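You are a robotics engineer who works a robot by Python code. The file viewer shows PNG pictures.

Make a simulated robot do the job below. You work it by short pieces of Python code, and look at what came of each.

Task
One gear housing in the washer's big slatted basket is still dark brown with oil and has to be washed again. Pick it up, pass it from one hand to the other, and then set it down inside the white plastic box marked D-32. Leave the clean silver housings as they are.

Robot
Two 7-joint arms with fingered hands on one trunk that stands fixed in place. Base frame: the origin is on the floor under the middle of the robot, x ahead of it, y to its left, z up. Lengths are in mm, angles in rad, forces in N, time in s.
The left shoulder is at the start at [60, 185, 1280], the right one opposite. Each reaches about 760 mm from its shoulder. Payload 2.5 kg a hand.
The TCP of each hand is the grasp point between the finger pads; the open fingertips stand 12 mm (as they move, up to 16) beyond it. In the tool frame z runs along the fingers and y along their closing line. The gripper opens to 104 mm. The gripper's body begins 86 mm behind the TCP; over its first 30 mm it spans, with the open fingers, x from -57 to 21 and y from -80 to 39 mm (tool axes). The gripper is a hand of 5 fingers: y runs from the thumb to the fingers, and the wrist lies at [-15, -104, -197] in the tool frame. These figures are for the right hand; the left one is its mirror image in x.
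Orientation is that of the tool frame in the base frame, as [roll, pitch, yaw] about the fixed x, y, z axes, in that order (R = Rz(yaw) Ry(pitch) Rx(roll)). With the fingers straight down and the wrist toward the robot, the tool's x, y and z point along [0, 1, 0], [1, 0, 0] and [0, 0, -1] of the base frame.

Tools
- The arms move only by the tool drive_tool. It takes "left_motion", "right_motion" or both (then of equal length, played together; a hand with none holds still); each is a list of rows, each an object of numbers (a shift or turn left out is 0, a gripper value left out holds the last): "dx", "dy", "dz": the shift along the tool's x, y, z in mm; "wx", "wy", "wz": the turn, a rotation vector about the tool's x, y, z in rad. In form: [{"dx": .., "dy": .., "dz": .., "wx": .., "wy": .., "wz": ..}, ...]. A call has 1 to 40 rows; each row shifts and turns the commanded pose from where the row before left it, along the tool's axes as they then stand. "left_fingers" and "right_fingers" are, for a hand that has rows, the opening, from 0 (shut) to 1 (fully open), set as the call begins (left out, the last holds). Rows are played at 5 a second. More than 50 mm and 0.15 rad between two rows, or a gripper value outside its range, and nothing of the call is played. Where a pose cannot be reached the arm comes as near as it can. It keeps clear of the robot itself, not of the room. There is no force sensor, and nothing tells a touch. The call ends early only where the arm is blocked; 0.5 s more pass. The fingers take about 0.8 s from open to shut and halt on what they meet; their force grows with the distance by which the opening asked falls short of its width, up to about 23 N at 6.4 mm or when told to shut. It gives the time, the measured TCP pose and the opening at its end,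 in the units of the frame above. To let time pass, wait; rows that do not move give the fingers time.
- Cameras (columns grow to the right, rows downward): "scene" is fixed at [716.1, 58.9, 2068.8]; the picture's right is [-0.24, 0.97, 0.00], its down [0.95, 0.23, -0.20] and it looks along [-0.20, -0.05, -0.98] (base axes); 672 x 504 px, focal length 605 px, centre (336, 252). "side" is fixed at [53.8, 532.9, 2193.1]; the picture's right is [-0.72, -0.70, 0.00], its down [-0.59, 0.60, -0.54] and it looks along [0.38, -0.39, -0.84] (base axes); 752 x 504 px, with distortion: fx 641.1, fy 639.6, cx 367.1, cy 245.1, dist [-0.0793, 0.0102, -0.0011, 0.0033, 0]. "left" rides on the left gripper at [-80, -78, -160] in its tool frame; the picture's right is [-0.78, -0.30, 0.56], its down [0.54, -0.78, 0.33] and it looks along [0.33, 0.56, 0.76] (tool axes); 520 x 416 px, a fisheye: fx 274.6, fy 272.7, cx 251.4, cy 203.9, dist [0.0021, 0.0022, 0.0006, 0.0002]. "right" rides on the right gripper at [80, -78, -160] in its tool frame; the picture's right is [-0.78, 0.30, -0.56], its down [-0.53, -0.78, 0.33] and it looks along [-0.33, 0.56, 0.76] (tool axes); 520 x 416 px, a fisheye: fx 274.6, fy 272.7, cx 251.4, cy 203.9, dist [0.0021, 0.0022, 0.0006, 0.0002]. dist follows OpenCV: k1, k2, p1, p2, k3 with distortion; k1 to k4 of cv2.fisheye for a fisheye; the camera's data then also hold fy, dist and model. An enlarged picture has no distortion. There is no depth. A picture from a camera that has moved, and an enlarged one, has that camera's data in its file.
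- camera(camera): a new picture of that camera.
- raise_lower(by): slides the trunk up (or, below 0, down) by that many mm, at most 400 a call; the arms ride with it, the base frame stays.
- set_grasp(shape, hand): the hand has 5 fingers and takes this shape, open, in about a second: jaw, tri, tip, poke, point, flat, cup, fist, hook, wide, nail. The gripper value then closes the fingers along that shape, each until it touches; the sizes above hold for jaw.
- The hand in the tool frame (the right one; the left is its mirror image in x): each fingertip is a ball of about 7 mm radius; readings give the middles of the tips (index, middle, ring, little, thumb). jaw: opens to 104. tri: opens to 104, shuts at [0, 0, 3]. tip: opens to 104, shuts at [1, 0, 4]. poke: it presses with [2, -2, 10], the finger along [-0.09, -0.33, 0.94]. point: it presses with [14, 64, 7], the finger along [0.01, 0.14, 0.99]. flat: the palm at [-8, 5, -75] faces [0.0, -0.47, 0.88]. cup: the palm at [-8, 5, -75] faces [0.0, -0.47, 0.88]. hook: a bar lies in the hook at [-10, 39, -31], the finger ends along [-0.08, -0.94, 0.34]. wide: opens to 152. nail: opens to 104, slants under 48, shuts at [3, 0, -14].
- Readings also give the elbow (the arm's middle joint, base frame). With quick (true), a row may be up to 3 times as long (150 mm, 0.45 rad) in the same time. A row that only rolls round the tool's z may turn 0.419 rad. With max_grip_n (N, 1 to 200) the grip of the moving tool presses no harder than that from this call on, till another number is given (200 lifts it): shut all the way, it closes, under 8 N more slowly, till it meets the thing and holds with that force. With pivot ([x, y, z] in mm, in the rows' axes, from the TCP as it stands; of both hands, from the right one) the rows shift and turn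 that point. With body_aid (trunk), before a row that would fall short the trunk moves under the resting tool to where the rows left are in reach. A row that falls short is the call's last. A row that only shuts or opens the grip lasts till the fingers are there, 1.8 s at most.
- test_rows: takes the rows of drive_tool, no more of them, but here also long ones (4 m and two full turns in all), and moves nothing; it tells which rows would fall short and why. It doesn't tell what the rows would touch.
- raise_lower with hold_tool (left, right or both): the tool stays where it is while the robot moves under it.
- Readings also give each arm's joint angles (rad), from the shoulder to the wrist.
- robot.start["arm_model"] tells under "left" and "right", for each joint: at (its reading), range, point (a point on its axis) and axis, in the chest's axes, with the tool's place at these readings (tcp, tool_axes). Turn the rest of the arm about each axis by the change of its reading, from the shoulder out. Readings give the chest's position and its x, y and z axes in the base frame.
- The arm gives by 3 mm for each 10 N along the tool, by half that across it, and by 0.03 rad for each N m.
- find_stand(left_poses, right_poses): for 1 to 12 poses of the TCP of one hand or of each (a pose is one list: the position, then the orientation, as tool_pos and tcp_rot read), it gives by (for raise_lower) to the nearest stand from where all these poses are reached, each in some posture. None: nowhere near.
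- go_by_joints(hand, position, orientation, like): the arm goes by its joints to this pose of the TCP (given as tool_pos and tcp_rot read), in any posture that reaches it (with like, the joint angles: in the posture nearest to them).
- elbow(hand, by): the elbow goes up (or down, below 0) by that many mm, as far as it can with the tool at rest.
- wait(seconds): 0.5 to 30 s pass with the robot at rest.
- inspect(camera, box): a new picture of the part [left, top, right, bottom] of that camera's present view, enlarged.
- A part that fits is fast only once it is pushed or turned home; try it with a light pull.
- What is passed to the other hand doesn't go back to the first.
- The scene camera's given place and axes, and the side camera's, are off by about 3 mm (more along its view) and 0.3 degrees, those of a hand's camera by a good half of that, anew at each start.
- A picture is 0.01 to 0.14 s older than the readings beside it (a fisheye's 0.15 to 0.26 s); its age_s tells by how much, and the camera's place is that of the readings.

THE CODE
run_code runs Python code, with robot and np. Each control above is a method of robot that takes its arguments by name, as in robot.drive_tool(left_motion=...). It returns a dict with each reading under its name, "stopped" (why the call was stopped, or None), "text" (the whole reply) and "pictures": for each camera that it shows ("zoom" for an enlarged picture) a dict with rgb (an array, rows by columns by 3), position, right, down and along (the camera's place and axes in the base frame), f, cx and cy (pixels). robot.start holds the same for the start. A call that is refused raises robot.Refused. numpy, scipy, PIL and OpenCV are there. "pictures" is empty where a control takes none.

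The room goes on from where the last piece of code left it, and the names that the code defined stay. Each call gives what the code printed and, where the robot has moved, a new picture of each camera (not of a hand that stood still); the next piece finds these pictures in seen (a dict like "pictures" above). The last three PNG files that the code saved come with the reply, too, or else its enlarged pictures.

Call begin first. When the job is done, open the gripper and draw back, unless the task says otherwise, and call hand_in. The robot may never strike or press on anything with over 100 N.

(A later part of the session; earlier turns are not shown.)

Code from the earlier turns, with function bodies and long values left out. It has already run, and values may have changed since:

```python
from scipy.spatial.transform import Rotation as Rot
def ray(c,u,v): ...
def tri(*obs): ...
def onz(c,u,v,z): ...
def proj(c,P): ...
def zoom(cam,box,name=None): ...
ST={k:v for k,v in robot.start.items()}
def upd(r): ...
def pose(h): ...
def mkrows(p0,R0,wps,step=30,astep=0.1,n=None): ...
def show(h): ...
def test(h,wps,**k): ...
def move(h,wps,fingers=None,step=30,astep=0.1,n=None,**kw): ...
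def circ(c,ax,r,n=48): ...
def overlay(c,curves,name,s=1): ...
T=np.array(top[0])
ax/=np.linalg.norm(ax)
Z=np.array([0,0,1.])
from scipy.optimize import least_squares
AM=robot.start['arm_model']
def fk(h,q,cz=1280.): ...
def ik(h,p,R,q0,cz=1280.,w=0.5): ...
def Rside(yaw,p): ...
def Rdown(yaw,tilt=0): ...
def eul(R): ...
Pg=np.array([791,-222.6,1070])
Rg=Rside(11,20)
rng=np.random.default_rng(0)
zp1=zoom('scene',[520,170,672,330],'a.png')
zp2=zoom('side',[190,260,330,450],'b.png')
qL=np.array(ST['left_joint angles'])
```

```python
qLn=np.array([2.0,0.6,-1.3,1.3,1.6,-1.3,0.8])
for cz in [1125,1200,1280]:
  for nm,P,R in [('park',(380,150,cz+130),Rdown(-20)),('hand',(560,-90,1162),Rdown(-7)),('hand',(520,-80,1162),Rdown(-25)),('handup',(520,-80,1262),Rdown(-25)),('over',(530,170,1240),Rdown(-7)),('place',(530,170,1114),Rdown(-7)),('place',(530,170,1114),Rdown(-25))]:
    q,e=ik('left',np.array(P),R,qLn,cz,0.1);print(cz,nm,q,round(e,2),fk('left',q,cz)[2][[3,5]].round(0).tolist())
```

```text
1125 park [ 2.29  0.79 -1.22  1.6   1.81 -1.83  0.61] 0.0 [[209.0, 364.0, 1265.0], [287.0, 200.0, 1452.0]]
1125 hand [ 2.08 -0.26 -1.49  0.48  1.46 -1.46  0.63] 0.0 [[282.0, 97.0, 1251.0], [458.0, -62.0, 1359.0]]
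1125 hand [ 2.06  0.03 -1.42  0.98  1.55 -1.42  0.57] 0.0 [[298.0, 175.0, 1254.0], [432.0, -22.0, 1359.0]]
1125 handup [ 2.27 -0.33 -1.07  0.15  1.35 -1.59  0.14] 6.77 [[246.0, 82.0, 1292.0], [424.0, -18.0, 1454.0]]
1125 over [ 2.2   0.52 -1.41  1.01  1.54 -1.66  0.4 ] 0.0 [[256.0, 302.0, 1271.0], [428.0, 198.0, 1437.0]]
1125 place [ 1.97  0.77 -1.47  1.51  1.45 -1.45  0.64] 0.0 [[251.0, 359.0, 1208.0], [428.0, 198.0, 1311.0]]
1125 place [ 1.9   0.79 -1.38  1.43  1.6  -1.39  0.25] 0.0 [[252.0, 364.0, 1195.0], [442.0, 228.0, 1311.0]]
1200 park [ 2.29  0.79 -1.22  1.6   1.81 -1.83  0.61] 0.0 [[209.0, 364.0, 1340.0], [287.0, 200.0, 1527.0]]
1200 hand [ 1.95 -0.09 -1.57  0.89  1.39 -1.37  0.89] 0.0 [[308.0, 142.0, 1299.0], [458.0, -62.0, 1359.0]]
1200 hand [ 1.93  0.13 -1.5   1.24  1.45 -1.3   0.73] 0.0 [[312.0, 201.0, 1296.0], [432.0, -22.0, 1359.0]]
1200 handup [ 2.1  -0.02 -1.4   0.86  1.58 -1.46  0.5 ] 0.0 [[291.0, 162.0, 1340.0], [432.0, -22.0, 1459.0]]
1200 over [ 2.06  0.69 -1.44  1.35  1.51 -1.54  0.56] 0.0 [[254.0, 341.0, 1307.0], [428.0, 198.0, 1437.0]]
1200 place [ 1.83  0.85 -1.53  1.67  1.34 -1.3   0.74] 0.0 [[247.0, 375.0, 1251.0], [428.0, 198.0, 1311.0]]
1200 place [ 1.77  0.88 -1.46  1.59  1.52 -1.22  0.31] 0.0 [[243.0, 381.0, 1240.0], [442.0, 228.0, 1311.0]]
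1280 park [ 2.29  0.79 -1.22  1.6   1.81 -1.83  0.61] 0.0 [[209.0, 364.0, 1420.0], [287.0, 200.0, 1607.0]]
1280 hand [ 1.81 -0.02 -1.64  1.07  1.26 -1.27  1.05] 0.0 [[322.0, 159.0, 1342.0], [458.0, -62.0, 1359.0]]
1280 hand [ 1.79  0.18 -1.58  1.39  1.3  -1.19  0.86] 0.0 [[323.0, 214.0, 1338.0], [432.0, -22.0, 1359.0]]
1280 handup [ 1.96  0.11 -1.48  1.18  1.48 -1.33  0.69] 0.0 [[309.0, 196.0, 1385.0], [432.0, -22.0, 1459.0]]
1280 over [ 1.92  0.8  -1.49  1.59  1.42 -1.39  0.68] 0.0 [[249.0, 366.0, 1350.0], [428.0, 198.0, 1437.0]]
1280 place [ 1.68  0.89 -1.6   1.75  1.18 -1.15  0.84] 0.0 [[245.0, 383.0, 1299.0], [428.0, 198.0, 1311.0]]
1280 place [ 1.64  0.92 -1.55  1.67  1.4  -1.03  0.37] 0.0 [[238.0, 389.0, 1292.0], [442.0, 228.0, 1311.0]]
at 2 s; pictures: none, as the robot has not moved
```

```python
test('left',[((290,280,1360),None)])
r=move('left',[((290,280,1360),None)])
q0=np.array(ST['left_joint angles'])
Ppark=np.array([370,150,1370]);Rpark=Rdown(-20)
qp,e=ik('left',Ppark,Rpark,qLn,1280,0.1);print(qp,e)
for s in np.linspace(0,1,9):
    P,R,pts=fk('left',q0+(qp-q0)*s);print(round(s,2),P.round(0),(P+R@[45,70,5]).round(0),pts[3].round(0),pts[5].round(0))
```

```text
every row is in reach
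left fingertips at the last pose, as now bent (base frame): [[348.0, 274.0, 1357.0], [349.0, 291.0, 1356.0], [350.0, 308.0, 1360.0], [347.0, 323.0, 1379.0], [231.0, 280.0, 1358.0]]
left [ 291.   280.6 1361. ] [-3.14  0.    1.57] w 103.7 q [0.082, 1.873, 0.981, 1.983, 1.972, -1.815, 0.675] elb [58.3, 438.1, 1376.9] chest [-0.2, 0.9, 1279.9] stopped None
[ 2.23  0.89 -1.22  1.8   1.81 -1.76  0.69] 3.671995105056481e-05
0.0 [ 290.  281. 1360.] [ 360.  326. 1355.] [  63.  439. 1377.] [ 186.  296. 1557.]
0.12 [ 291.  305. 1351.] [ 359.  353. 1341.] [  53.  449. 1342.] [ 181.  342. 1542.]
0.25 [ 300.  312. 1339.] [ 368.  358. 1323.] [  61.  455. 1310.] [ 188.  375. 1523.]
0.38 [ 316.  302. 1330.] [ 386.  343. 1310.] [  84.  456. 1286.] [ 208.  389. 1506.]
0.5 [ 334.  277. 1329.] [ 408.  310. 1307.] [ 117.  451. 1277.] [ 235.  383. 1499.]
0.62 [ 351.  243. 1335.] [ 427.  268. 1314.] [ 152.  440. 1285.] [ 261.  355. 1506.]
0.75 [ 362.  205. 1345.] [ 441.  224. 1327.] [ 183.  425. 1311.] [ 280.  311. 1524.]
0.88 [ 367.  172. 1357.] [ 448.  188. 1344.] [ 201.  406. 1350.] [ 285.  257. 1547.]
1.0 [ 370.  150. 1370.] [ 451.  168. 1365.] [ 202.  384. 1398.] [ 277.  200. 1567.]
at 3 s; pictures: scene, left, side
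```

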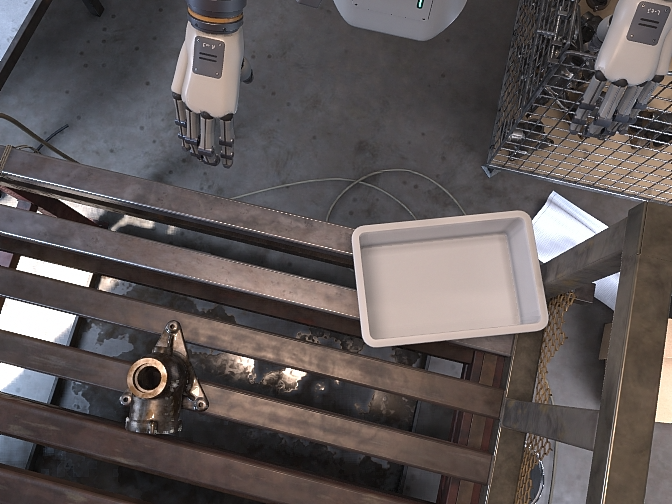

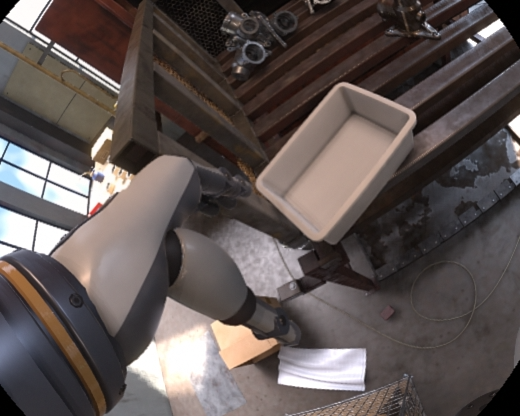

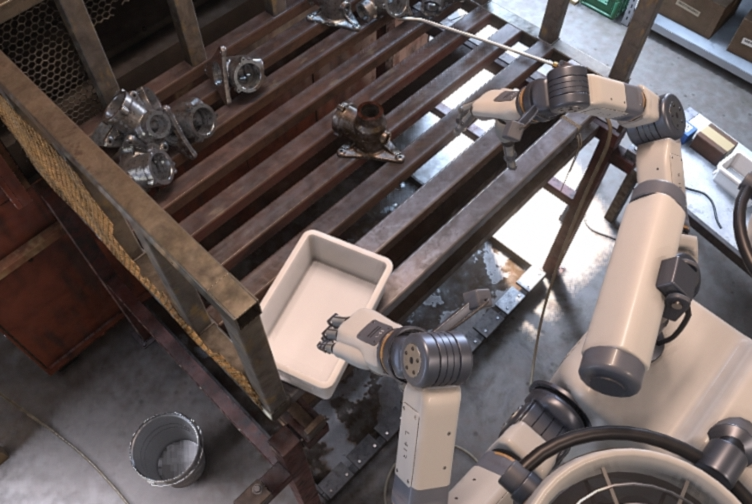

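```python
Ppark=np.array([345,150,1370.])
qp,e=ik('left',Ppark,Rpark,qLn,1280,0.1);print(qp,e)
r=upd(robot.go_by_joints(hand='left',position=list(map(float,Ppark)),orientation=eul(Rpark),like=list(map(float,qp))));show('left')
q0=np.array(ST['right_joint angles'])
Ppre=np.array([640,-252,1320.])
for seed in [[1.58,0.5,-1.63,1.2,-2.5,0.81,-0.47],[1.1,0.4,-0.7,1.2,0,-0.8,2.3]]:
    q,e=ik('right',Ppre,Rg,np.array(seed),1280,0.1);print(q,e)
    for s in np.linspace(0,1,7):
        P,R,pts=fk('right',q0+(q-q0)*s);print(round(s,2),P.round(0),pts[3].round(0),pts[5].round(0))
```

```text
[ 2.26  0.92 -1.19  1.88  1.87 -1.79  0.75] 4.279036324449376e-05
Traceback (most recent call last):
  File "code13", line 4, in <module>
    r=upd(robot.go_by_joints(hand='left',position=list(map(float,Ppark)),orientation=eul(Rpark),like=list(map(float,qp))));show('left')
          ~~~~~~~~~~~~~~~~~~^^^^^^^^^^^^^^^^^^^^^^^^^^^^^^^^^^^^^^^^^^^^^^^^^^^^^^^^^^^^^^^^^^^^^^^^^^^^^^^^^^^^^^^^^^^^^
Refused: it found no way there; nothing moved
at 3 s; pictures: scene, side
```

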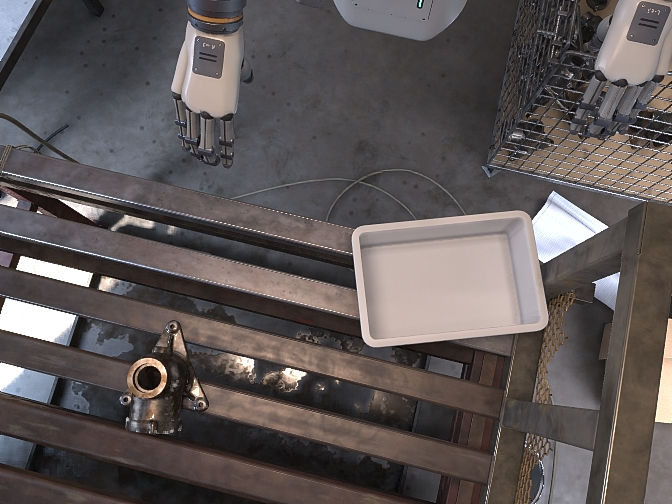

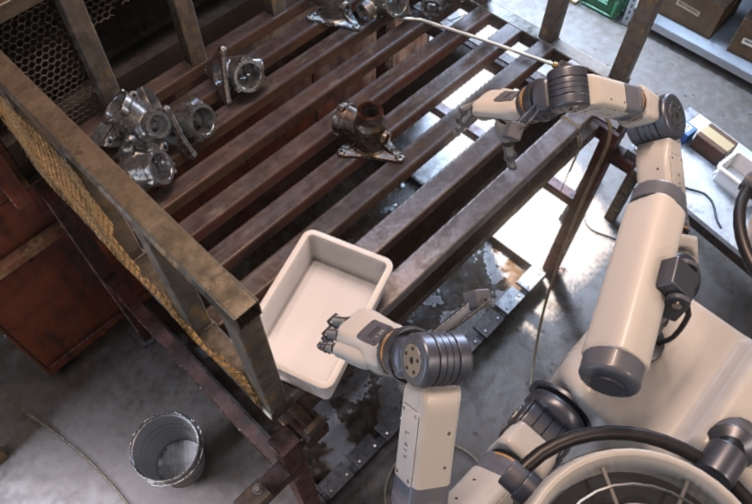

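```python
test('left',[((345,150,1370),Rpark)])
test('left',[((400,150,1330),Rpark),((520,0,1250),Rdown(-25))])
q0=np.array(ST['left_joint angles'])
for P,R in [((400,170,1300),Rdown(-10)),((380,200,1280),Rdown(0))]:
    qp,e=ik('left',np.array(P),R,qLn,1280,0.1);print(qp,e)
    for s in np.linspace(0,1,9):
        P,R,pts=fk('left',q0+(qp-q0)*s);print(round(s,2),P.round(0),(P+R@[45,70,5]).round(0),pts[3].round(0),pts[5].round(0))
```

```text
every row is in reach
left fingertips at the last pose, as now bent (base frame): [[396.0, 124.0, 1366.0], [403.0, 140.0, 1365.0], [410.0, 155.0, 1369.0], [412.0, 170.0, 1388.0], [288.0, 170.0, 1367.0]]
left hand would fall short: row 11, 12, 13 (row 11: joint 2 at its end (1 is at the shoulder); short by 3.0 mm and 0.0 rad; another posture of the arm reaches the last pose; with body_aid the robot looks for a place from which the rows are in reach)
left fingertips at the last pose, as now bent (base frame): [[569.0, -31.0, 1247.0], [577.0, -16.0, 1246.0], [585.0, -1.0, 1250.0], [589.0, 14.0, 1269.0], [465.0, 24.0, 1247.0]]
[ 2.1   1.   -1.32  1.98  1.64 -1.65  0.84] 5.65468085285694e-05
0.0 [ 290.  281. 1360.] [ 360.  326. 1355.] [  63.  439. 1377.] [ 186.  296. 1557.]
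0.12 [ 296.  305. 1345.] [ 362.  354. 1335.] [  53.  448. 1346.] [ 187.  334. 1538.]
0.25 [ 307.  312. 1327.] [ 372.  363. 1312.] [  58.  454. 1316.] [ 197.  361. 1516.]
0.38 [ 325.  304. 1311.] [ 391.  351. 1291.] [  76.  456. 1292.] [ 217.  371. 1495.]
0.5 [ 346.  282. 1300.] [ 414.  324. 1278.] [ 104.  453. 1279.] [ 242.  363. 1481.]
0.62 [ 365.  250. 1295.] [ 436.  288. 1273.] [ 135.  446. 1281.] [ 268.  337. 1477.]
0.75 [ 380.  216. 1295.] [ 454.  250. 1276.] [ 165.  435. 1298.] [ 288.  297. 1482.]
0.88 [ 391.  187. 1297.] [ 467.  218. 1283.] [ 187.  420. 1327.] [ 298.  250. 1490.]
1.0 [ 400.  170. 1300.] [ 477.  202. 1295.] [ 196.  403. 1366.] [ 300.  203. 1497.]
[ 2.1   1.12 -1.33  2.12  1.6  -1.72  1.  ] 7.316026810527669e-05
0.0 [ 290.  281. 1360.] [ 360.  326. 1355.] [  63.  439. 1377.] [ 186.  296. 1557.]
0.12 [ 294.  304. 1343.] [ 359.  355. 1334.] [  52.  448. 1349.] [ 186.  327. 1538.]
0.25 [ 302.  313. 1324.] [ 365.  366. 1310.] [  54.  453. 1322.] [ 194.  349. 1516.]
0.38 [ 316.  307. 1306.] [ 378.  359. 1287.] [  68.  456. 1300.] [ 209.  357. 1496.]
0.5 [ 332.  289. 1292.] [ 396.  339. 1271.] [  90.  455. 1287.] [ 229.  349. 1481.]
0.62 [ 349.  264. 1284.] [ 414.  310. 1262.] [ 117.  451. 1285.] [ 249.  327. 1473.]
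0.75 [ 362.  236. 1280.] [ 430.  281. 1261.] [ 143.  443. 1297.] [ 265.  294. 1473.]
0.88 [ 372.  213. 1279.] [ 442.  257. 1266.] [ 163.  433. 1320.] [ 274.  254. 1475.]
1.0 [ 380.  200. 1280.] [ 450.  245. 1275.] [ 174.  420. 1353.] [ 276.  215. 1477.]
at 3 s; pictures: scene, side
```

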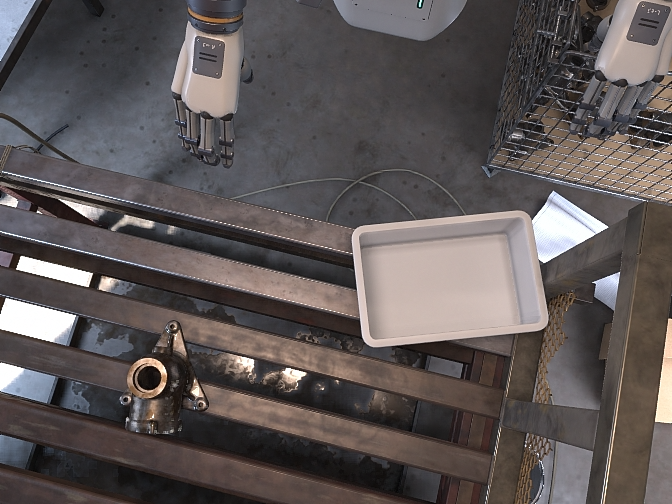

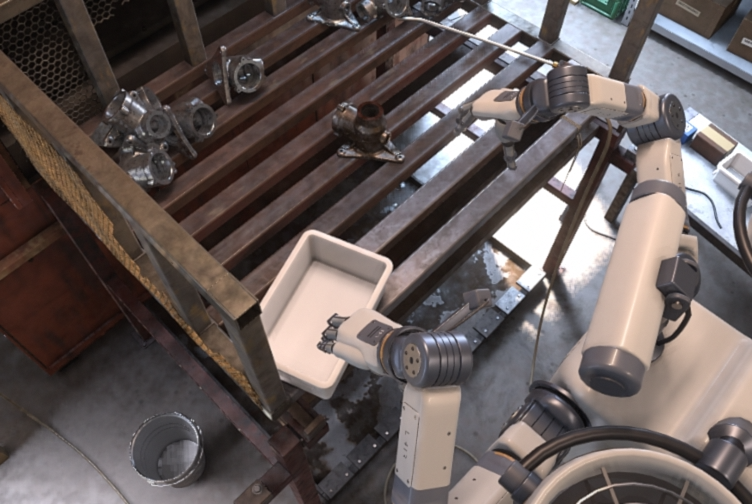

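```python
r=move('left',[((300,230,1300),Rdown(-10))])
q0=np.array(ST['left_joint angles'])
Pt=np.array([365,170,1285.]);Rt=Rdown(-12)
qp,e=ik('left',Pt,Rt,qLn,1280,0.1);print(qp,e)
md=1e9
for s in np.linspace(0,1,9):
    P,R,pts=fk('left',q0+(qp-q0)*s);c=P+R@[45,70,5];print(round(s,2),P.round(0),c.round(0),pts[3].round(0),pts[5].round(0))
    md=min(md,np.hypot(max(0,445-c[0]),max(0,347-c[1])))
print(md)
if md>55:
    r=upd(robot.go_by_joints(hand='left',position=list(map(float,Pt)),orientation=eul(Rt),like=list(map(float,qp))));show('left')
```

```text
left [ 300.2  229.  1300. ] [ 3.14 -0.    1.4 ] w 103.7 q [0.012, 1.81, 0.932, 2.232, 1.97, -1.597, 0.716] elb [72.8, 443.1, 1359.5] chest [-0.3, 1.0, 1279.9] stopped None
[ 2.1   1.1  -1.29  2.14  1.7  -1.65  0.89] 6.794668173238153e-05
0.0 [ 300.  231. 1300.] [ 376.  263. 1295.] [  71.  444. 1360.] [ 199.  263. 1497.]
0.12 [ 304.  249. 1296.] [ 378.  287. 1288.] [  61.  451. 1335.] [ 199.  291. 1488.]
0.25 [ 311.  255. 1289.] [ 383.  295. 1278.] [  64.  455. 1310.] [ 203.  311. 1477.]
0.38 [ 320.  249. 1283.] [ 392.  288. 1268.] [  78.  456. 1290.] [ 214.  320. 1466.]
0.5 [ 331.  234. 1278.] [ 405.  270. 1262.] [ 100.  454. 1280.] [ 229.  316. 1460.]
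0.62 [ 341.  214. 1277.] [ 417.  245. 1261.] [ 127.  448. 1281.] [ 245.  299. 1460.]
0.75 [ 350.  193. 1278.] [ 427.  221. 1263.] [ 152.  440. 1296.] [ 257.  273. 1465.]
0.88 [ 358.  176. 1281.] [ 436.  204. 1270.] [ 170.  430. 1321.] [ 265.  240. 1474.]
1.0 [ 365.  170. 1285.] [ 443.  199. 1280.] [ 179.  417. 1356.] [ 266.  206. 1482.]
79.14135869685708
left [ 365.3  169.4 1284.1] [ 3.14 -0.    1.36] w 103.7 q [2.121, 1.105, -1.314, 2.147, 1.7, -1.634, 0.88] elb [175.3, 414.8, 1356.1] chest [-1.5, -0.2, 1281.2] stopped None
at 9 s; pictures: scene, left, side
```

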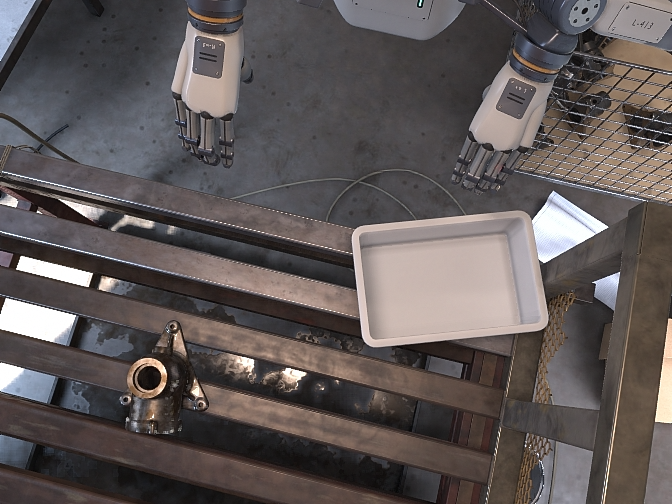

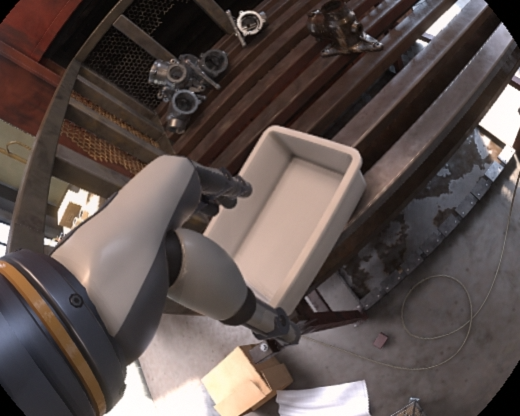

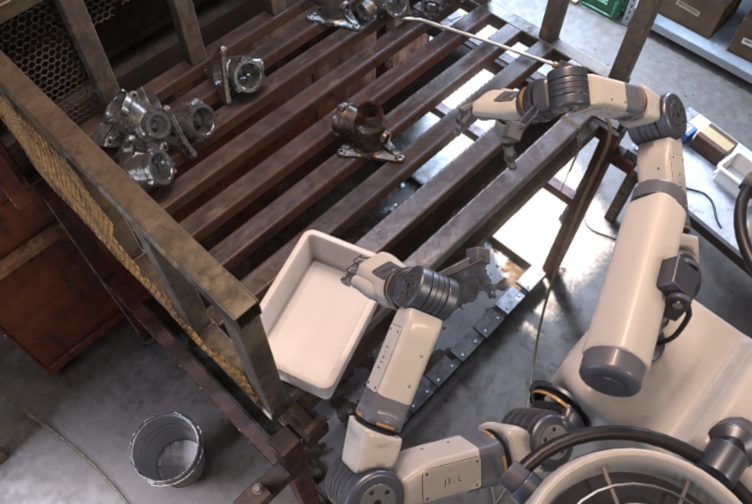

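```python
r=move('left',[((390,170,1360),Rdown(-15))])
q0=np.array(ST['right_joint angles'])
Ppre=np.array([640,-252,1320.])
for seed in [[1.58,0.5,-1.63,1.2,-2.5,0.81,-0.47],[1.1,0.4,-0.7,1.2,0,-0.8,2.3]]:
    q,e=ik('right',Ppre,Rg,np.array(seed),1280,0.1);print(q,e)
    for s in np.linspace(0,1,7):
        P,R,pts=fk('right',q0+(q-q0)*s);print(round(s,2),P.round(0),pts[3].round(0),pts[5].round(0))
test('right',[(Ppre,Rg)])
```

```text
left [ 388.   169.8 1361.8] [-3.14  0.    1.31] w 103.7 q [2.204, 0.923, -1.255, 1.792, 1.751, -1.763, 0.7] elb [200.2, 389.1, 1393.7] chest [-1.3, -0.2, 1281.1] stopped None
[ 1.85  0.82 -1.61  1.67 -2.63  1.4  -0.41] 5.7796059630557064e-05
0.0 [ 430. -147. 1339.] [ 232. -360. 1393.] [ 325. -162. 1536.]
0.17 [ 476. -157. 1330.] [ 237. -361. 1383.] [ 348. -164. 1513.]
0.33 [ 521. -173. 1323.] [ 241. -362. 1374.] [ 370. -167. 1489.]
0.5 [ 560. -193. 1320.] [ 244. -364. 1364.] [ 390. -171. 1462.]
0.67 [ 594. -215. 1318.] [ 247. -365. 1354.] [ 407. -175. 1434.]
0.83 [ 621. -235. 1319.] [ 249. -367. 1343.] [ 421. -180. 1404.]
1.0 [ 640. -252. 1320.] [ 251. -368. 1333.] [ 433. -186. 1373.]
[ 1.19  0.57 -0.64  1.67  0.05 -1.56  2.17] 5.920642811955734e-05
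0.0 [ 430. -147. 1339.] [ 232. -360. 1393.] [ 325. -162. 1536.]
0.17 [ 425.    9. 1392.] [ 252. -353. 1369.] [ 346. -160. 1516.]
0.33 [ 421.   56. 1517.] [ 268. -346. 1341.] [ 366. -159. 1494.]
0.5 [ 478.   -7. 1601.] [ 279. -340. 1311.] [ 385. -162. 1469.]
0.67 [ 566. -106. 1581.] [ 286. -333. 1278.] [ 403. -167. 1441.]
0.83 [ 633. -190. 1475.] [ 287. -327. 1243.] [ 420. -175. 1409.]
1.0 [ 640. -252. 1320.] [ 283. -320. 1208.] [ 433. -186. 1373.]
every row is in reach
right fingertips at the last pose, as now bent (base frame): [[656.0, -309.0, 1325.0], [651.0, -311.0, 1309.0], [642.0, -313.0, 1294.0], [619.0, -316.0, 1286.0], [631.0, -195.0, 1319.0]]
at 10 s; pictures: scene, left, side
```

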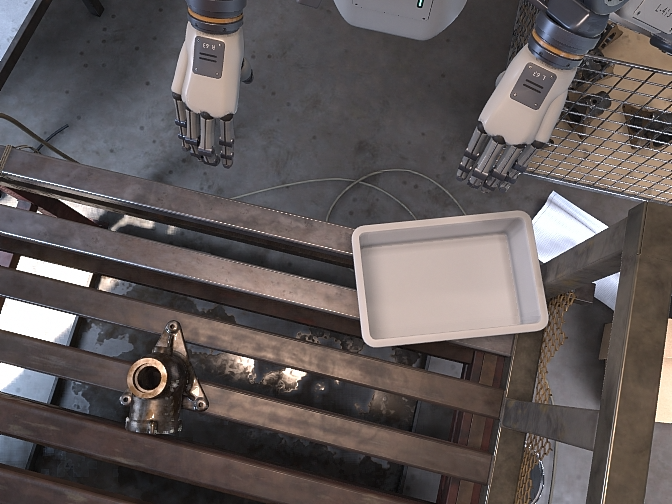

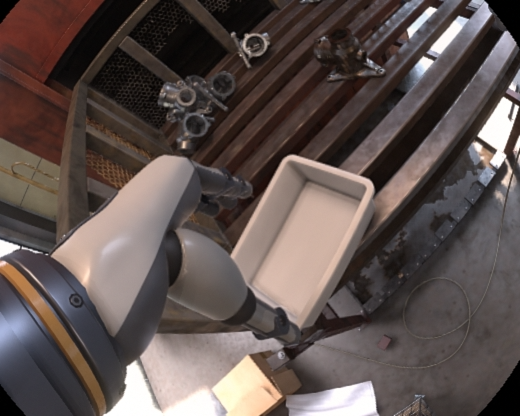

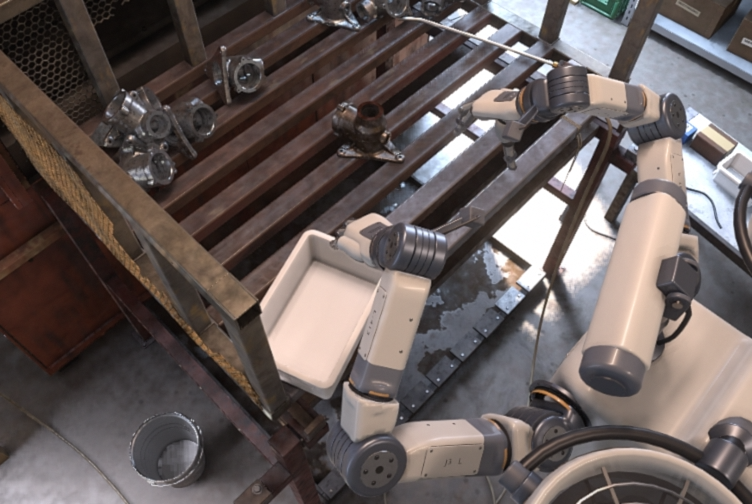

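```python
wps=[((580,-180,1290),Rside(30,25)),((570,-130,1170),Rside(70,20))]
t=test('right',wps)
if 'every row' in t['text']:
    r=move('right',wps)
```

```text
every row is in reach
right fingertips at the last pose, as now bent (base frame): [[627.0, -146.0, 1175.0], [626.0, -151.0, 1158.0], [623.0, -160.0, 1144.0], [613.0, -181.0, 1136.0], [516.0, -109.0, 1169.0]]
right [ 571.3 -131.3 1169.7] [ 3.13 -1.22  1.24] w 103.8 q [1.454, 1.119, -1.627, 1.784, -2.409, 0.175, -1.012] elb [194.4, -419.9, 1261.3] chest [0.2, 0.3, 1278.2] stopped None
at 15 s; pictures: scene, right, side
```

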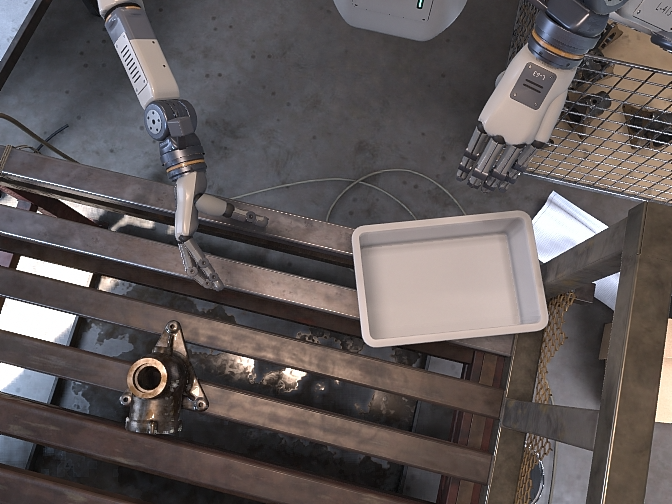

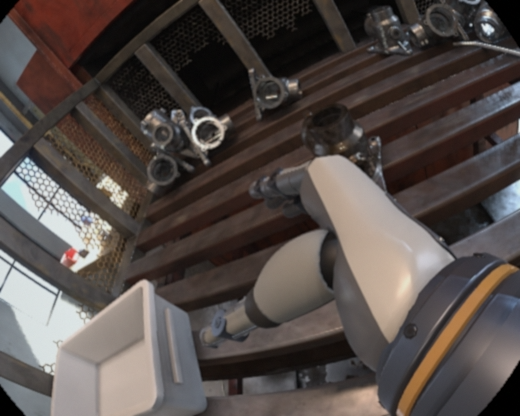

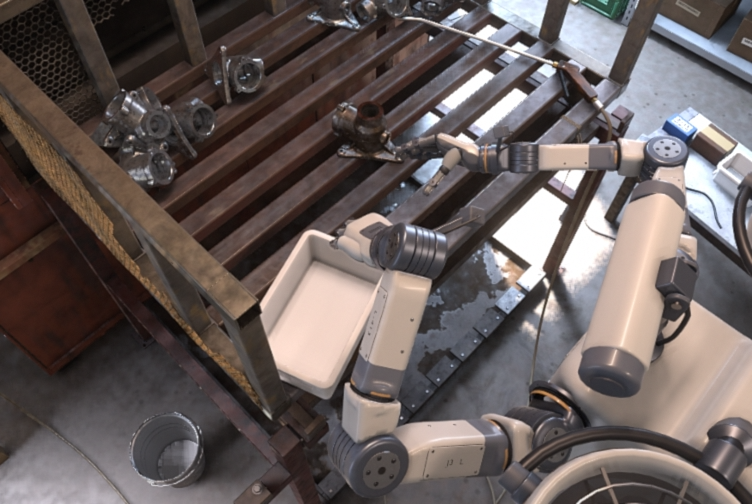

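```python
zr=zoom('right',[40,260,230,416],'a.png')
zoom('side',[690,130,752,215],'b.png')
zoom('right',[290,0,520,200],'c.png')
print(tri((seen['side'],716,172),(seen['side'],716,172))[0] if False else onz(seen['side'],735,175,850))
```

```text
[  89.6 -949.1  850. ]
at 15 s; pictures: a.png, b.png, c.png
```

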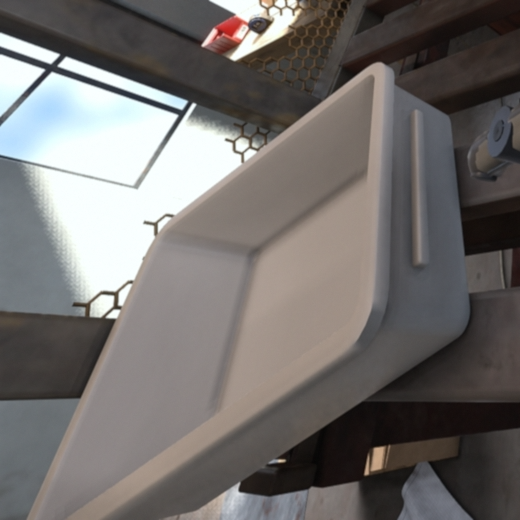

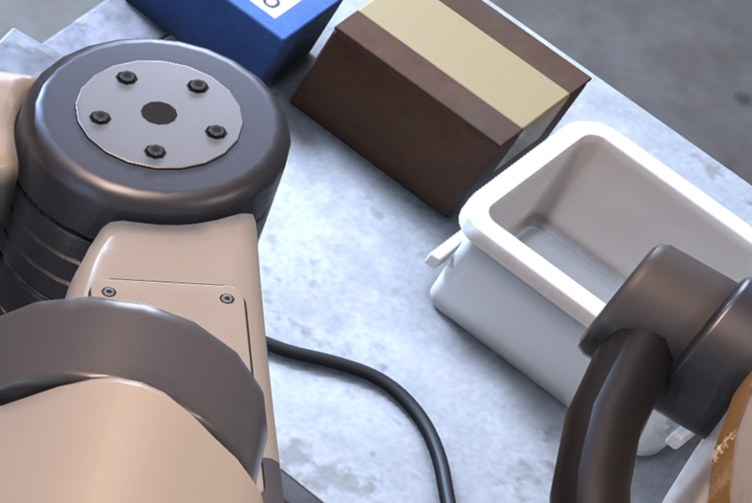

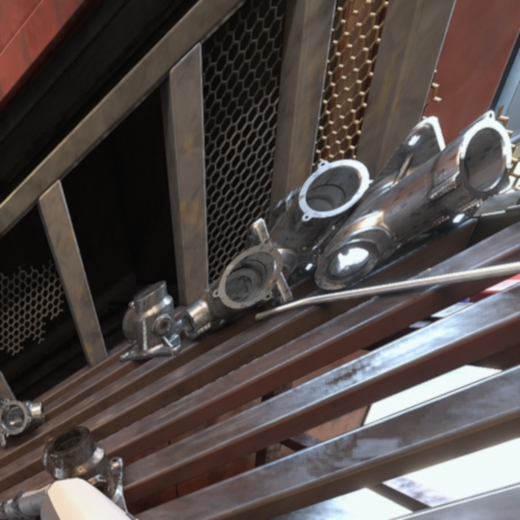

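```python
camL=np.array([-80,-78,-160.]);alL=np.array([0.33,0.56,0.76])
bs=np.array([0.944,0.33,0]);bl=np.array([-0.33,0.944,0]);Bc=np.array([517,197,1010.])
Lab=Bc+92*bs+45*Z
handL=np.array([[x,y,z] for x in(-24,58) for y in(-68,74) for z in(11,-60,-129)],float)
def cost(q,cz=1280):
    P,R,pts=fk('left',q,cz);C=P+R@camL;v=Lab-C;d=np.linalg.norm(v);v/=d
    graz=-v@bs;off=np.arccos(np.clip(v@(R@alL),-1,1))
    H=P+handL@R.T
    vt=R.T@v; 
    # hand occludes directions near the line camera->hand
    hd=np.array([0,10,-70.])-camL;hd/=np.linalg.norm(hd);occ=np.arccos(vt@hd)
    pen=np.maximum(0,1150-H[:,2]).sum()+np.maximum(0,H[:,1]-300).sum()+max(0,pts[5][1]-250)+max(0,1200-pts[5][2])+max(0,1200-pts[3][2])+max(0,pts[3][1]-270)+max(0,0.6-q[3])*100
    return -graz+3*max(0,off-0.65)+3*max(0,0.6-occ)+0.02*pen+0.005*np.sum((q-qnow)**2)
from scipy.optimize import minimize
qnow=np.array(ST['left_joint angles']);rg=np.array(AM['left']['range'])
res=[]
for i in range(10):
    s=minimize(cost,np.clip(np.array([1.7,0.2,-1.4,0.7,1.5,-1,0.5])+rng.normal(0,0.5,7)*(i>0),rg[:,0]+.2,rg[:,1]-.2),bounds=[(a+.15,b-.15) for a,b in rg],method='SLSQP')
    res.append((s.fun,s.x))
res.sort(key=lambda t:t[0])
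for f,q in res[:5]:
    P,R,pts=fk('left',q);C=P+R@camL;v=Lab-C;v/=np.linalg.norm(v)
    print(round(f,3),q,P.round(0),C.round(0),'graz',np.degrees(np.arcsin(-v@bs)).round(0),np.round(eul(R),2))
```

```text
0.019 [ 1.67  0.39 -1.37  0.6   1.46 -1.    0.72] [ 701.  168. 1190.] [ 629.  150. 1371.] graz -0.0 [-3.11  0.51  1.93]
0.037 [ 1.45  0.28 -0.6   0.66  0.77 -1.21  0.63] [ 699.  168. 1188.] [ 626.  148. 1368.] graz -1.0 [-3.13  0.5   1.92]
0.047 [ 1.64  0.37 -1.04  0.61  1.21 -1.13  0.65] [ 695.  169. 1229.] [ 617.  155. 1407.] graz -2.0 [3.13 0.51 1.87]
0.05 [ 1.56  0.31 -0.94  0.6   0.91 -1.2   0.61] [ 694.  187. 1178.] [ 628.  132. 1353.] graz -2.0 [3.13 0.29 1.89]
0.088 [ 1.49  0.32 -0.71  0.6   1.07 -1.19  0.37] [ 684.  155. 1187.] [ 606.  152. 1366.] graz -4.0 [-3.14  0.5   1.68]
at 15 s; pictures: none, as the robot has not moved
```

```python
def cost2(q,cz=1280):
    return cost(q,cz)-0.0048*np.sum((q-qnow)**2)
res=[]
for i in range(14):
    s=minimize(cost2,np.clip(np.array([1.7,0.2,-1.4,0.7,1.5,-1,0.5])+rng.normal(0,1,7)*np.array([.2,.2,.4,.1,1.2,.5,1.5]),rg[:,0]+.2,rg[:,1]-.2),bounds=[(a+.15,b-.15) for a,b in rg],method='SLSQP')
    res.append((s.fun,s.x))
res.sort(key=lambda t:t[0])
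for f,q in res[:7]:
    P,R,pts=fk('left',q);C=P+R@camL;v=Lab-C;v/=np.linalg.norm(v)
    print(round(f,3),q,P.round(0),C.round(0),'graz',np.degrees(np.arcsin(-v@bs)).round(0),np.round(eul(R),2),pts[5].round(0))
```

```text
-0.2 [ 1.59  0.37 -0.97  0.61  1.41 -1.33  2.81] [ 703.  158. 1227.] [ 637.  310. 1330.] graz 12.0 [-1.82 -0.13 -2.12] [ 564.  249. 1377.]
-0.074 [ 2.11  0.36 -2.24  0.79  2.37 -1.68  2.1 ] [ 545.  156. 1212.] [ 629.  227. 1373.] graz 4.0 [-2.4  -0.11 -2.91] [ 541.  212. 1429.]
-0.072 [ 1.61  0.38 -1.03  0.6   1.13 -1.21 -2.85] [ 730.  245. 1228.] [ 589.  338. 1325.] graz 4.0 [-1.82 -0.2  -1.51] [ 565.  250. 1378.]
0.028 [ 1.46  0.36 -0.62  0.84  0.83 -1.39 -2.69] [ 712.  226. 1240.] [ 564.  320. 1326.] graz -1.0 [-1.83 -0.32 -1.44] [ 545.  238. 1389.]
0.035 [ 2.16  0.39 -1.4   0.6   1.95 -1.62  2.5 ] [ 592.  112. 1446.] [ 573.  264. 1566.] graz -2.0 [-1.79  0.12 -2.57] [ 473.  237. 1588.]
0.037 [ 1.56  0.37 -1.    0.6   1.17 -1.1   0.5 ] [ 695.  181. 1186.] [ 617.  156. 1363.] graz -2.0 [3.12 0.43 1.78] [ 568.  249. 1357.]
0.045 [ 1.61  0.02 -1.22  0.63  0.14 -1.81  1.3 ] [ 638.  212. 1228.] [ 653.   43. 1325.] graz -2.0 [ 2.66 -0.1   2.67] [ 552.   49. 1355.]
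at 15 s; pictures: none, as the robot has not moved
```

```python
wps=[((600,-190,1240),Rside(40,20)),((620,-256,1310),Rg)]
t=test('right',wps)
if 'every row' in t['text']:
    r=move('right',wps)
    r=upd(robot.raise_lower(by=-150));show('right');show('left')
    pre=Pg-140*Rg[:,2];print(pre)
    test('right',[(pre,Rg),(Pg,Rg),(Pg+5*ax,Rg),(Pg+10*ax,Rg)])
```

```text
every row is in reach
right fingertips at the last pose, as now bent (base frame): [[635.0, -313.0, 1314.0], [630.0, -314.0, 1298.0], [621.0, -316.0, 1284.0], [598.0, -319.0, 1276.0], [610.0, -198.0, 1309.0]]
right [ 618.9 -257.3 1309.5] [-3.13 -1.21  0.18] w 103.8 q [1.562, 0.86, -1.244, 1.791, -2.759, 1.524, -0.559] elb [245.7, -378.6, 1283.6] chest [0.2, 0.4, 1278.2] stopped None
right [ 619.8 -256.8 1159.6] [-3.13 -1.21  0.18] w 103.8 q [1.567, 0.866, -1.258, 1.792, -2.758, 1.517, -0.55] elb [247.7, -380.3, 1138.2] chest [-0.9, 0.1, 1130.5] stopped None
left [ 386.8  169.4 1211.4] [-3.14  0.    1.31] w 103.7 q [2.229, 0.927, -1.283, 1.791, 1.761, -1.749, 0.698] elb [196.6, 384.4, 1244.3] chest [-0.9, 0.1, 1130.5] stopped None
[ 661.86 -247.7  1117.88]
right hand would fall short: row 9 (row 9: the arm is stretched; short by 3.0 mm and 0.0 rad; no clear posture reaches the last pose from here; with body_aid the robot looks for a place from which the rows are in reach)
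right fingertips at the last pose, as now bent (base frame): [[816.0, -278.0, 1076.0], [812.0, -280.0, 1059.0], [802.0, -281.0, 1045.0], [779.0, -284.0, 1037.0], [791.0, -163.0, 1070.0]]
at 20 s; pictures: scene, right, left, side
```

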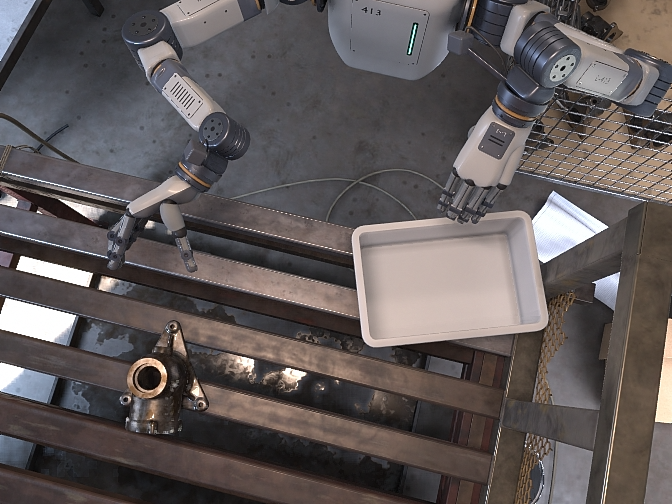

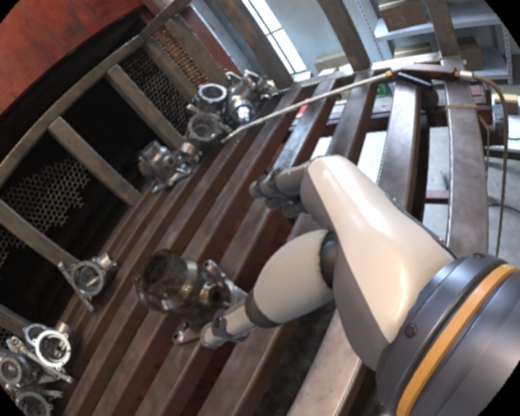

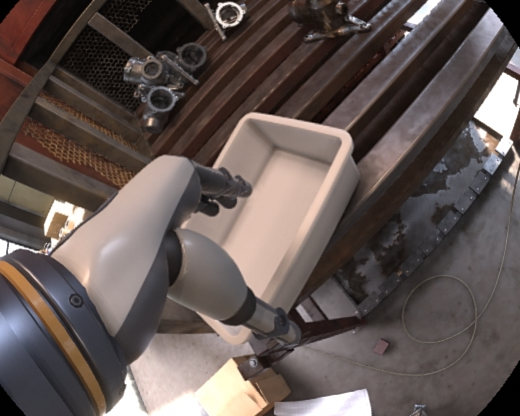

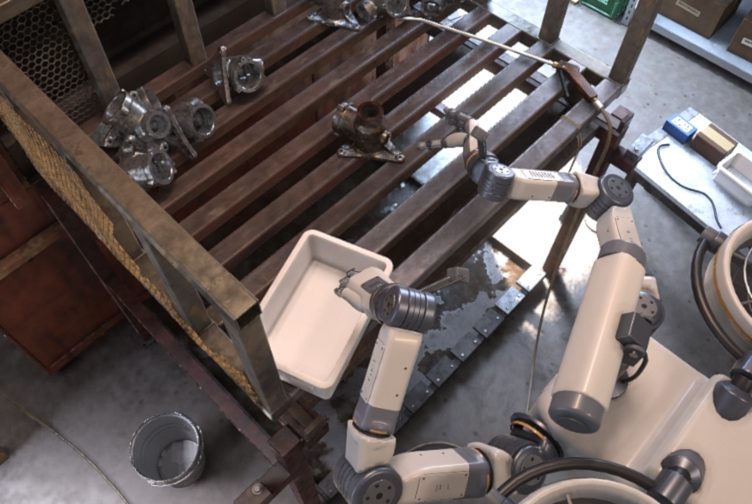

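```python
pre=Pg-110*Rg[:,2]
r=move('right',[(pre,Rg)])
def tips(h):
    p,R=pose(h);return p+np.array(ST[h+'_fingertips'])@R.T
tp=tips('right');print(tp)
z1=zoom('scene',[70,260,270,440]);z2=zoom('side',[310,70,480,190]);z3=zoom('right',[120,130,340,380])
def model(T,ax,up=Z):
    return [circ(T,up,30),circ(T-23*up,up,30),circ(T-34*up,up,38),circ(T-100*up,up,37),circ(T-62*up+86*ax,ax,40),circ(T-62*up-51*ax,ax,15)]
for z,nm in [(z1,'a.png'),(z2,'b.png'),(z3,'c.png')]:
    overlay(z,model(T,ax)+[circ(t,z['along'],7) for t in tp],nm)
```

```text
right [ 689.8 -242.8 1109.6] [ 3.13 -1.23  0.2 ] w 103.8 q [1.515, 0.677, -1.389, 1.447, -2.88, 1.306, -0.443] elb [283.1, -343.7, 1127.6] chest [-1.1, -0.8, 1135.3] stopped None
[[ 705.11 -298.5  1114.92]
 [ 700.82 -300.93 1098.33]
 [ 690.97 -302.87 1083.34]
 [ 668.36 -304.75 1075.79]
 [ 680.9  -184.75 1108.23]]
at 21 s; pictures: scene, right, side, a.png, b.png, c.png
```

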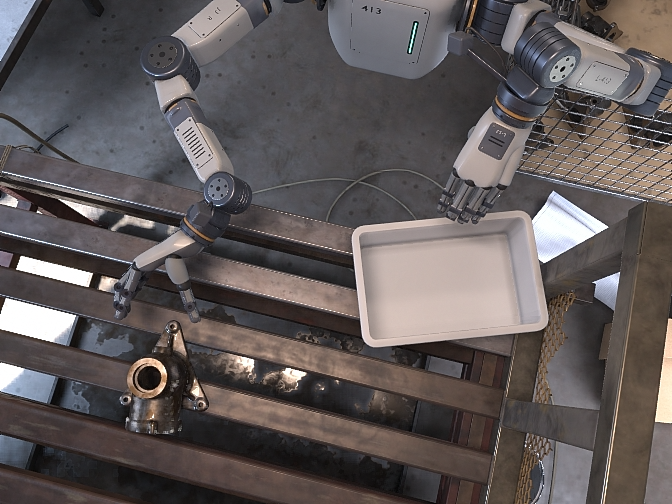

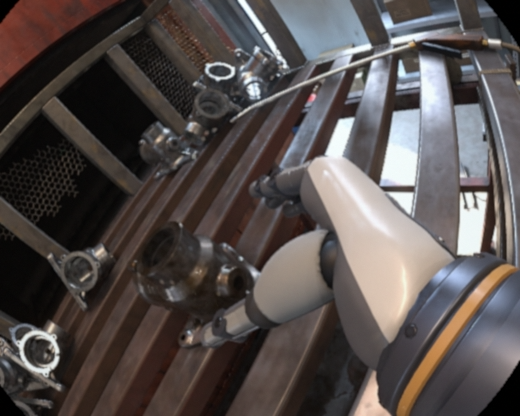

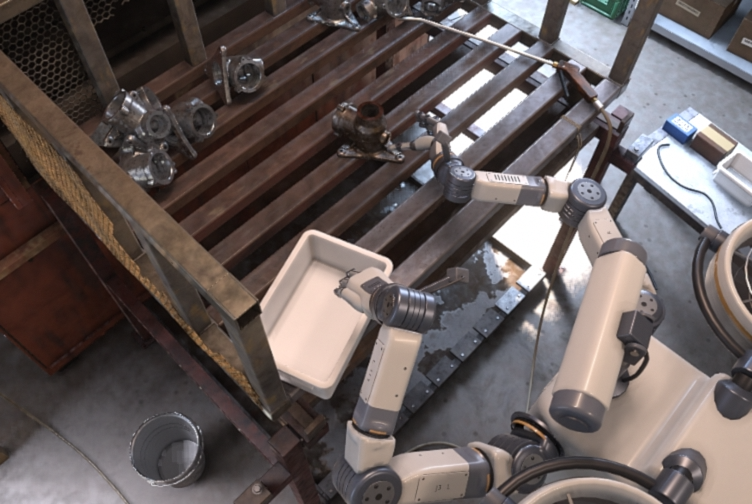

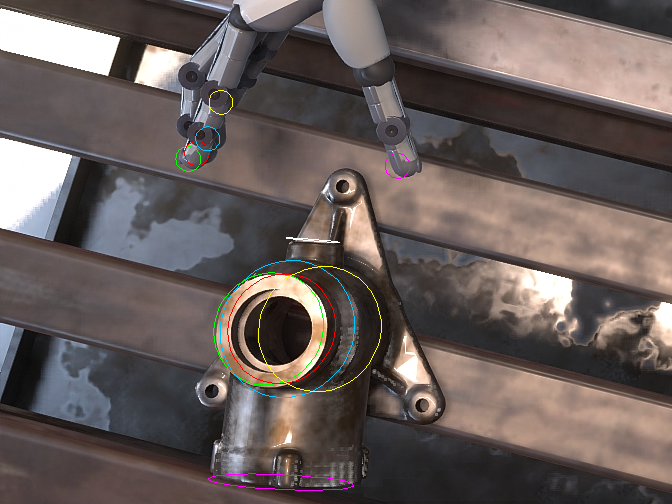

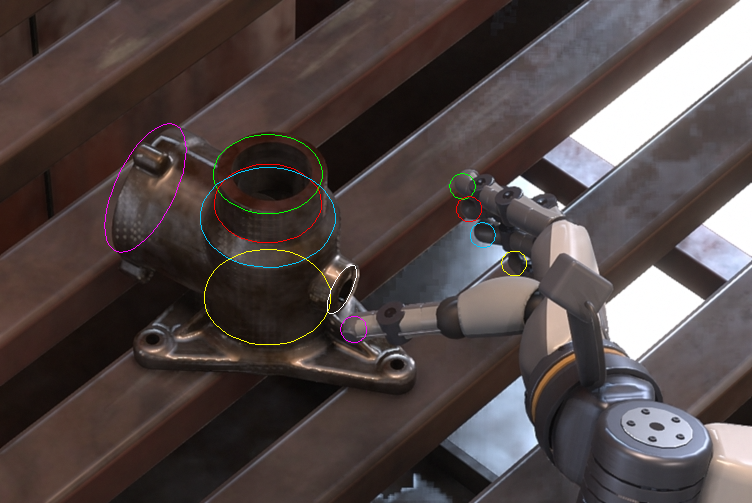

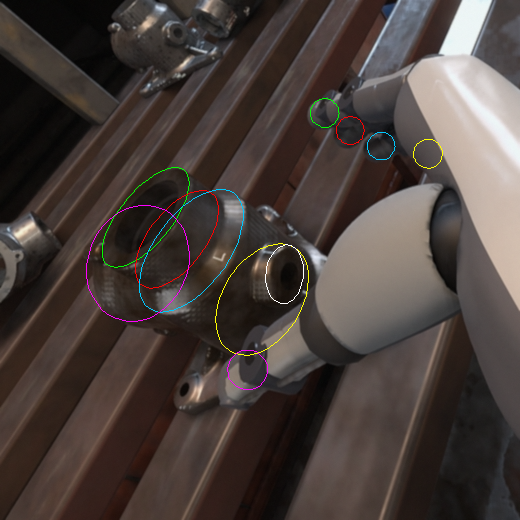

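```python
Pg=np.array([790.5,-223.2,1069.]);Rg=Rside(11,20)
t=test('right',[(Pg-30*Rg[:,2],Rg),(Pg,Rg)],step=15)
r=move('right',[(Pg-30*Rg[:,2],Rg)],step=15)
z1=zoom('scene',[90,290,260,440],'a.png');z2=zoom('side',[310,80,450,180],'b.png');z3=zoom('right',[120,130,380,390],'c.png')
```

```text
every row is in reach
right fingertips at the last pose, as now bent (base frame): [[806.0, -279.0, 1072.0], [801.0, -281.0, 1055.0], [792.0, -282.0, 1041.0], [769.0, -285.0, 1033.0], [780.0, -164.0, 1067.0]]
right [ 761.8 -228.2 1078.7] [-3.13 -1.22  0.19] w 103.8 q [1.66, 0.382, -1.799, 0.894, -2.683, 0.972, -0.288] elb [316.0, -269.2, 1154.3] chest [-1.0, -0.8, 1135.3] stopped None
at 23 s; pictures: scene, right, side, a.png, b.png, c.png
```

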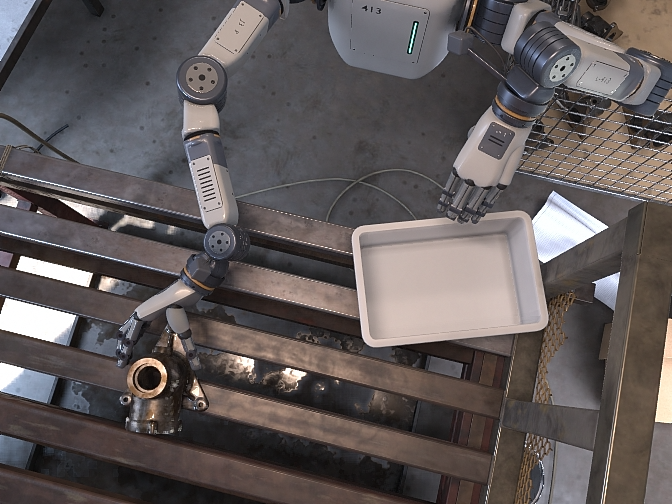

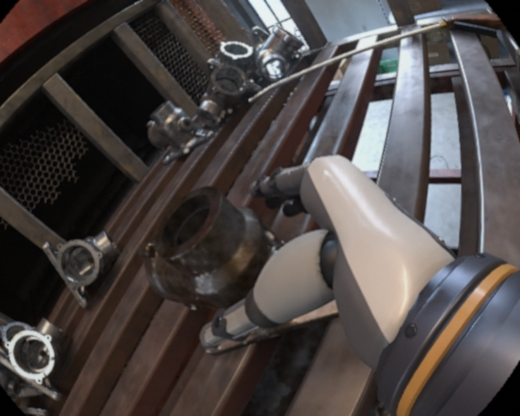

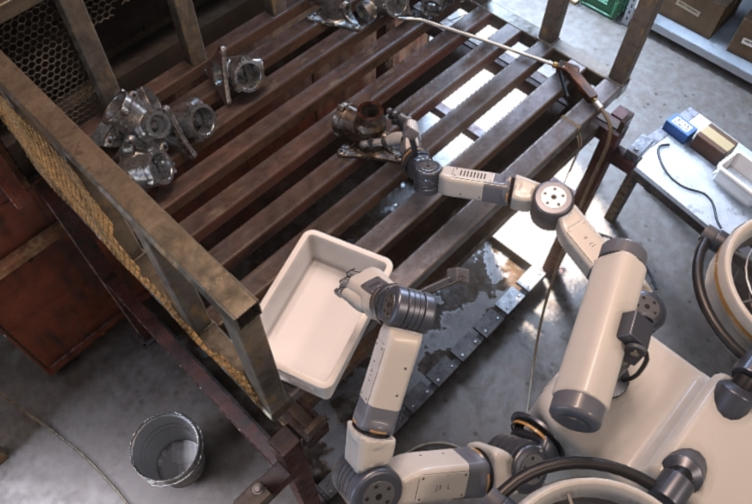

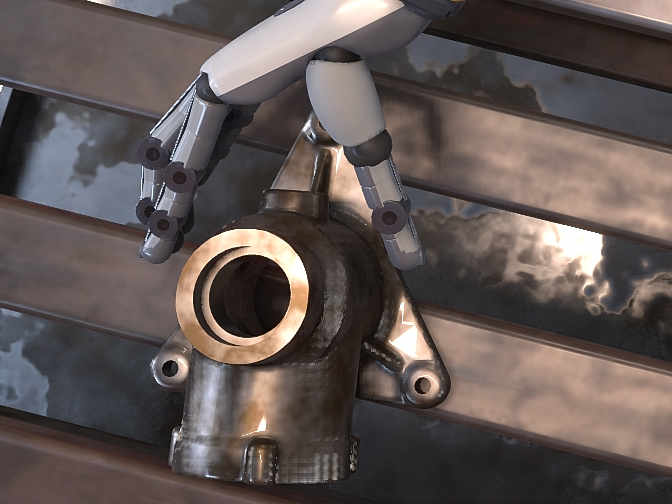

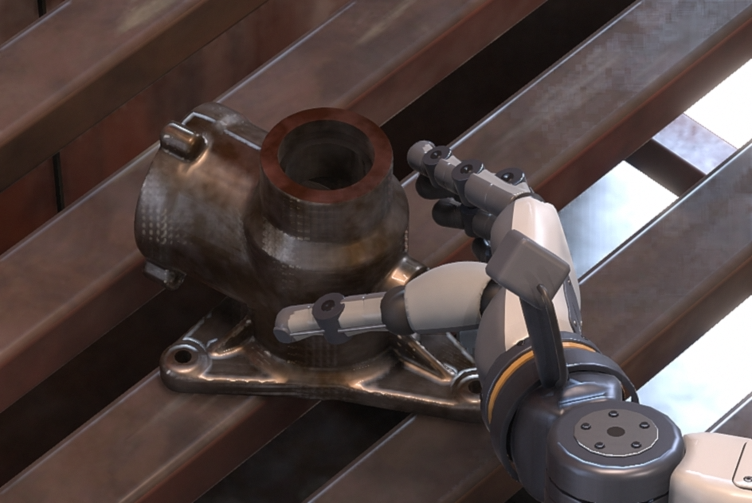

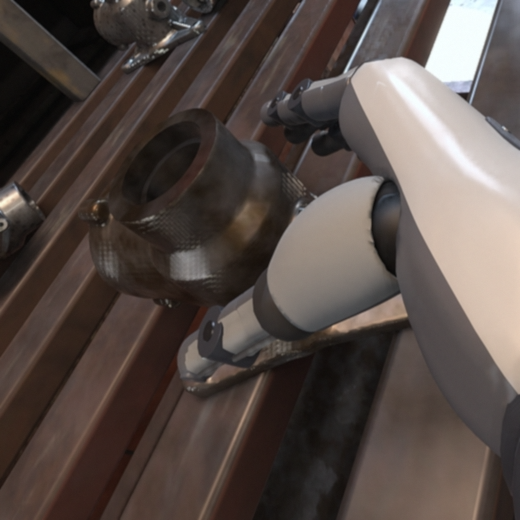

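```python
Pg=np.array([792.5,-222.6,1067.])
t=test('right',[(Pg,Rg)],step=8)
r=move('right',[(Pg,Rg)],step=8)
print(tips('right'))
z1=zoom('scene',[90,290,260,440],'a.png');z2=zoom('side',[310,80,450,180],'b.png');z3=zoom('right',[120,130,380,390],'c.png')
```

```text
every row is in reach
right fingertips at the last pose, as now bent (base frame): [[809.0, -279.0, 1070.0], [804.0, -281.0, 1054.0], [795.0, -282.0, 1039.0], [772.0, -285.0, 1032.0], [784.0, -164.0, 1065.0]]
right [ 793.5 -222.6 1066.1] [-3.14 -1.22  0.18] w 103.9 q [1.607, 0.124, -1.868, 0.386, -2.525, 0.749, -0.41] elb [328.7, -200.9, 1134.0] chest [0.4, 0.2, 1129.7] stopped None
[[ 809.2  -279.68 1070.96]
 [ 804.42 -280.66 1054.43]
 [ 794.45 -282.53 1039.51]
 [ 771.78 -284.37 1032.13]
 [ 784.59 -164.54 1065.12]]
at 25 s; pictures: scene, right, side, a.png, b.png, c.png
```

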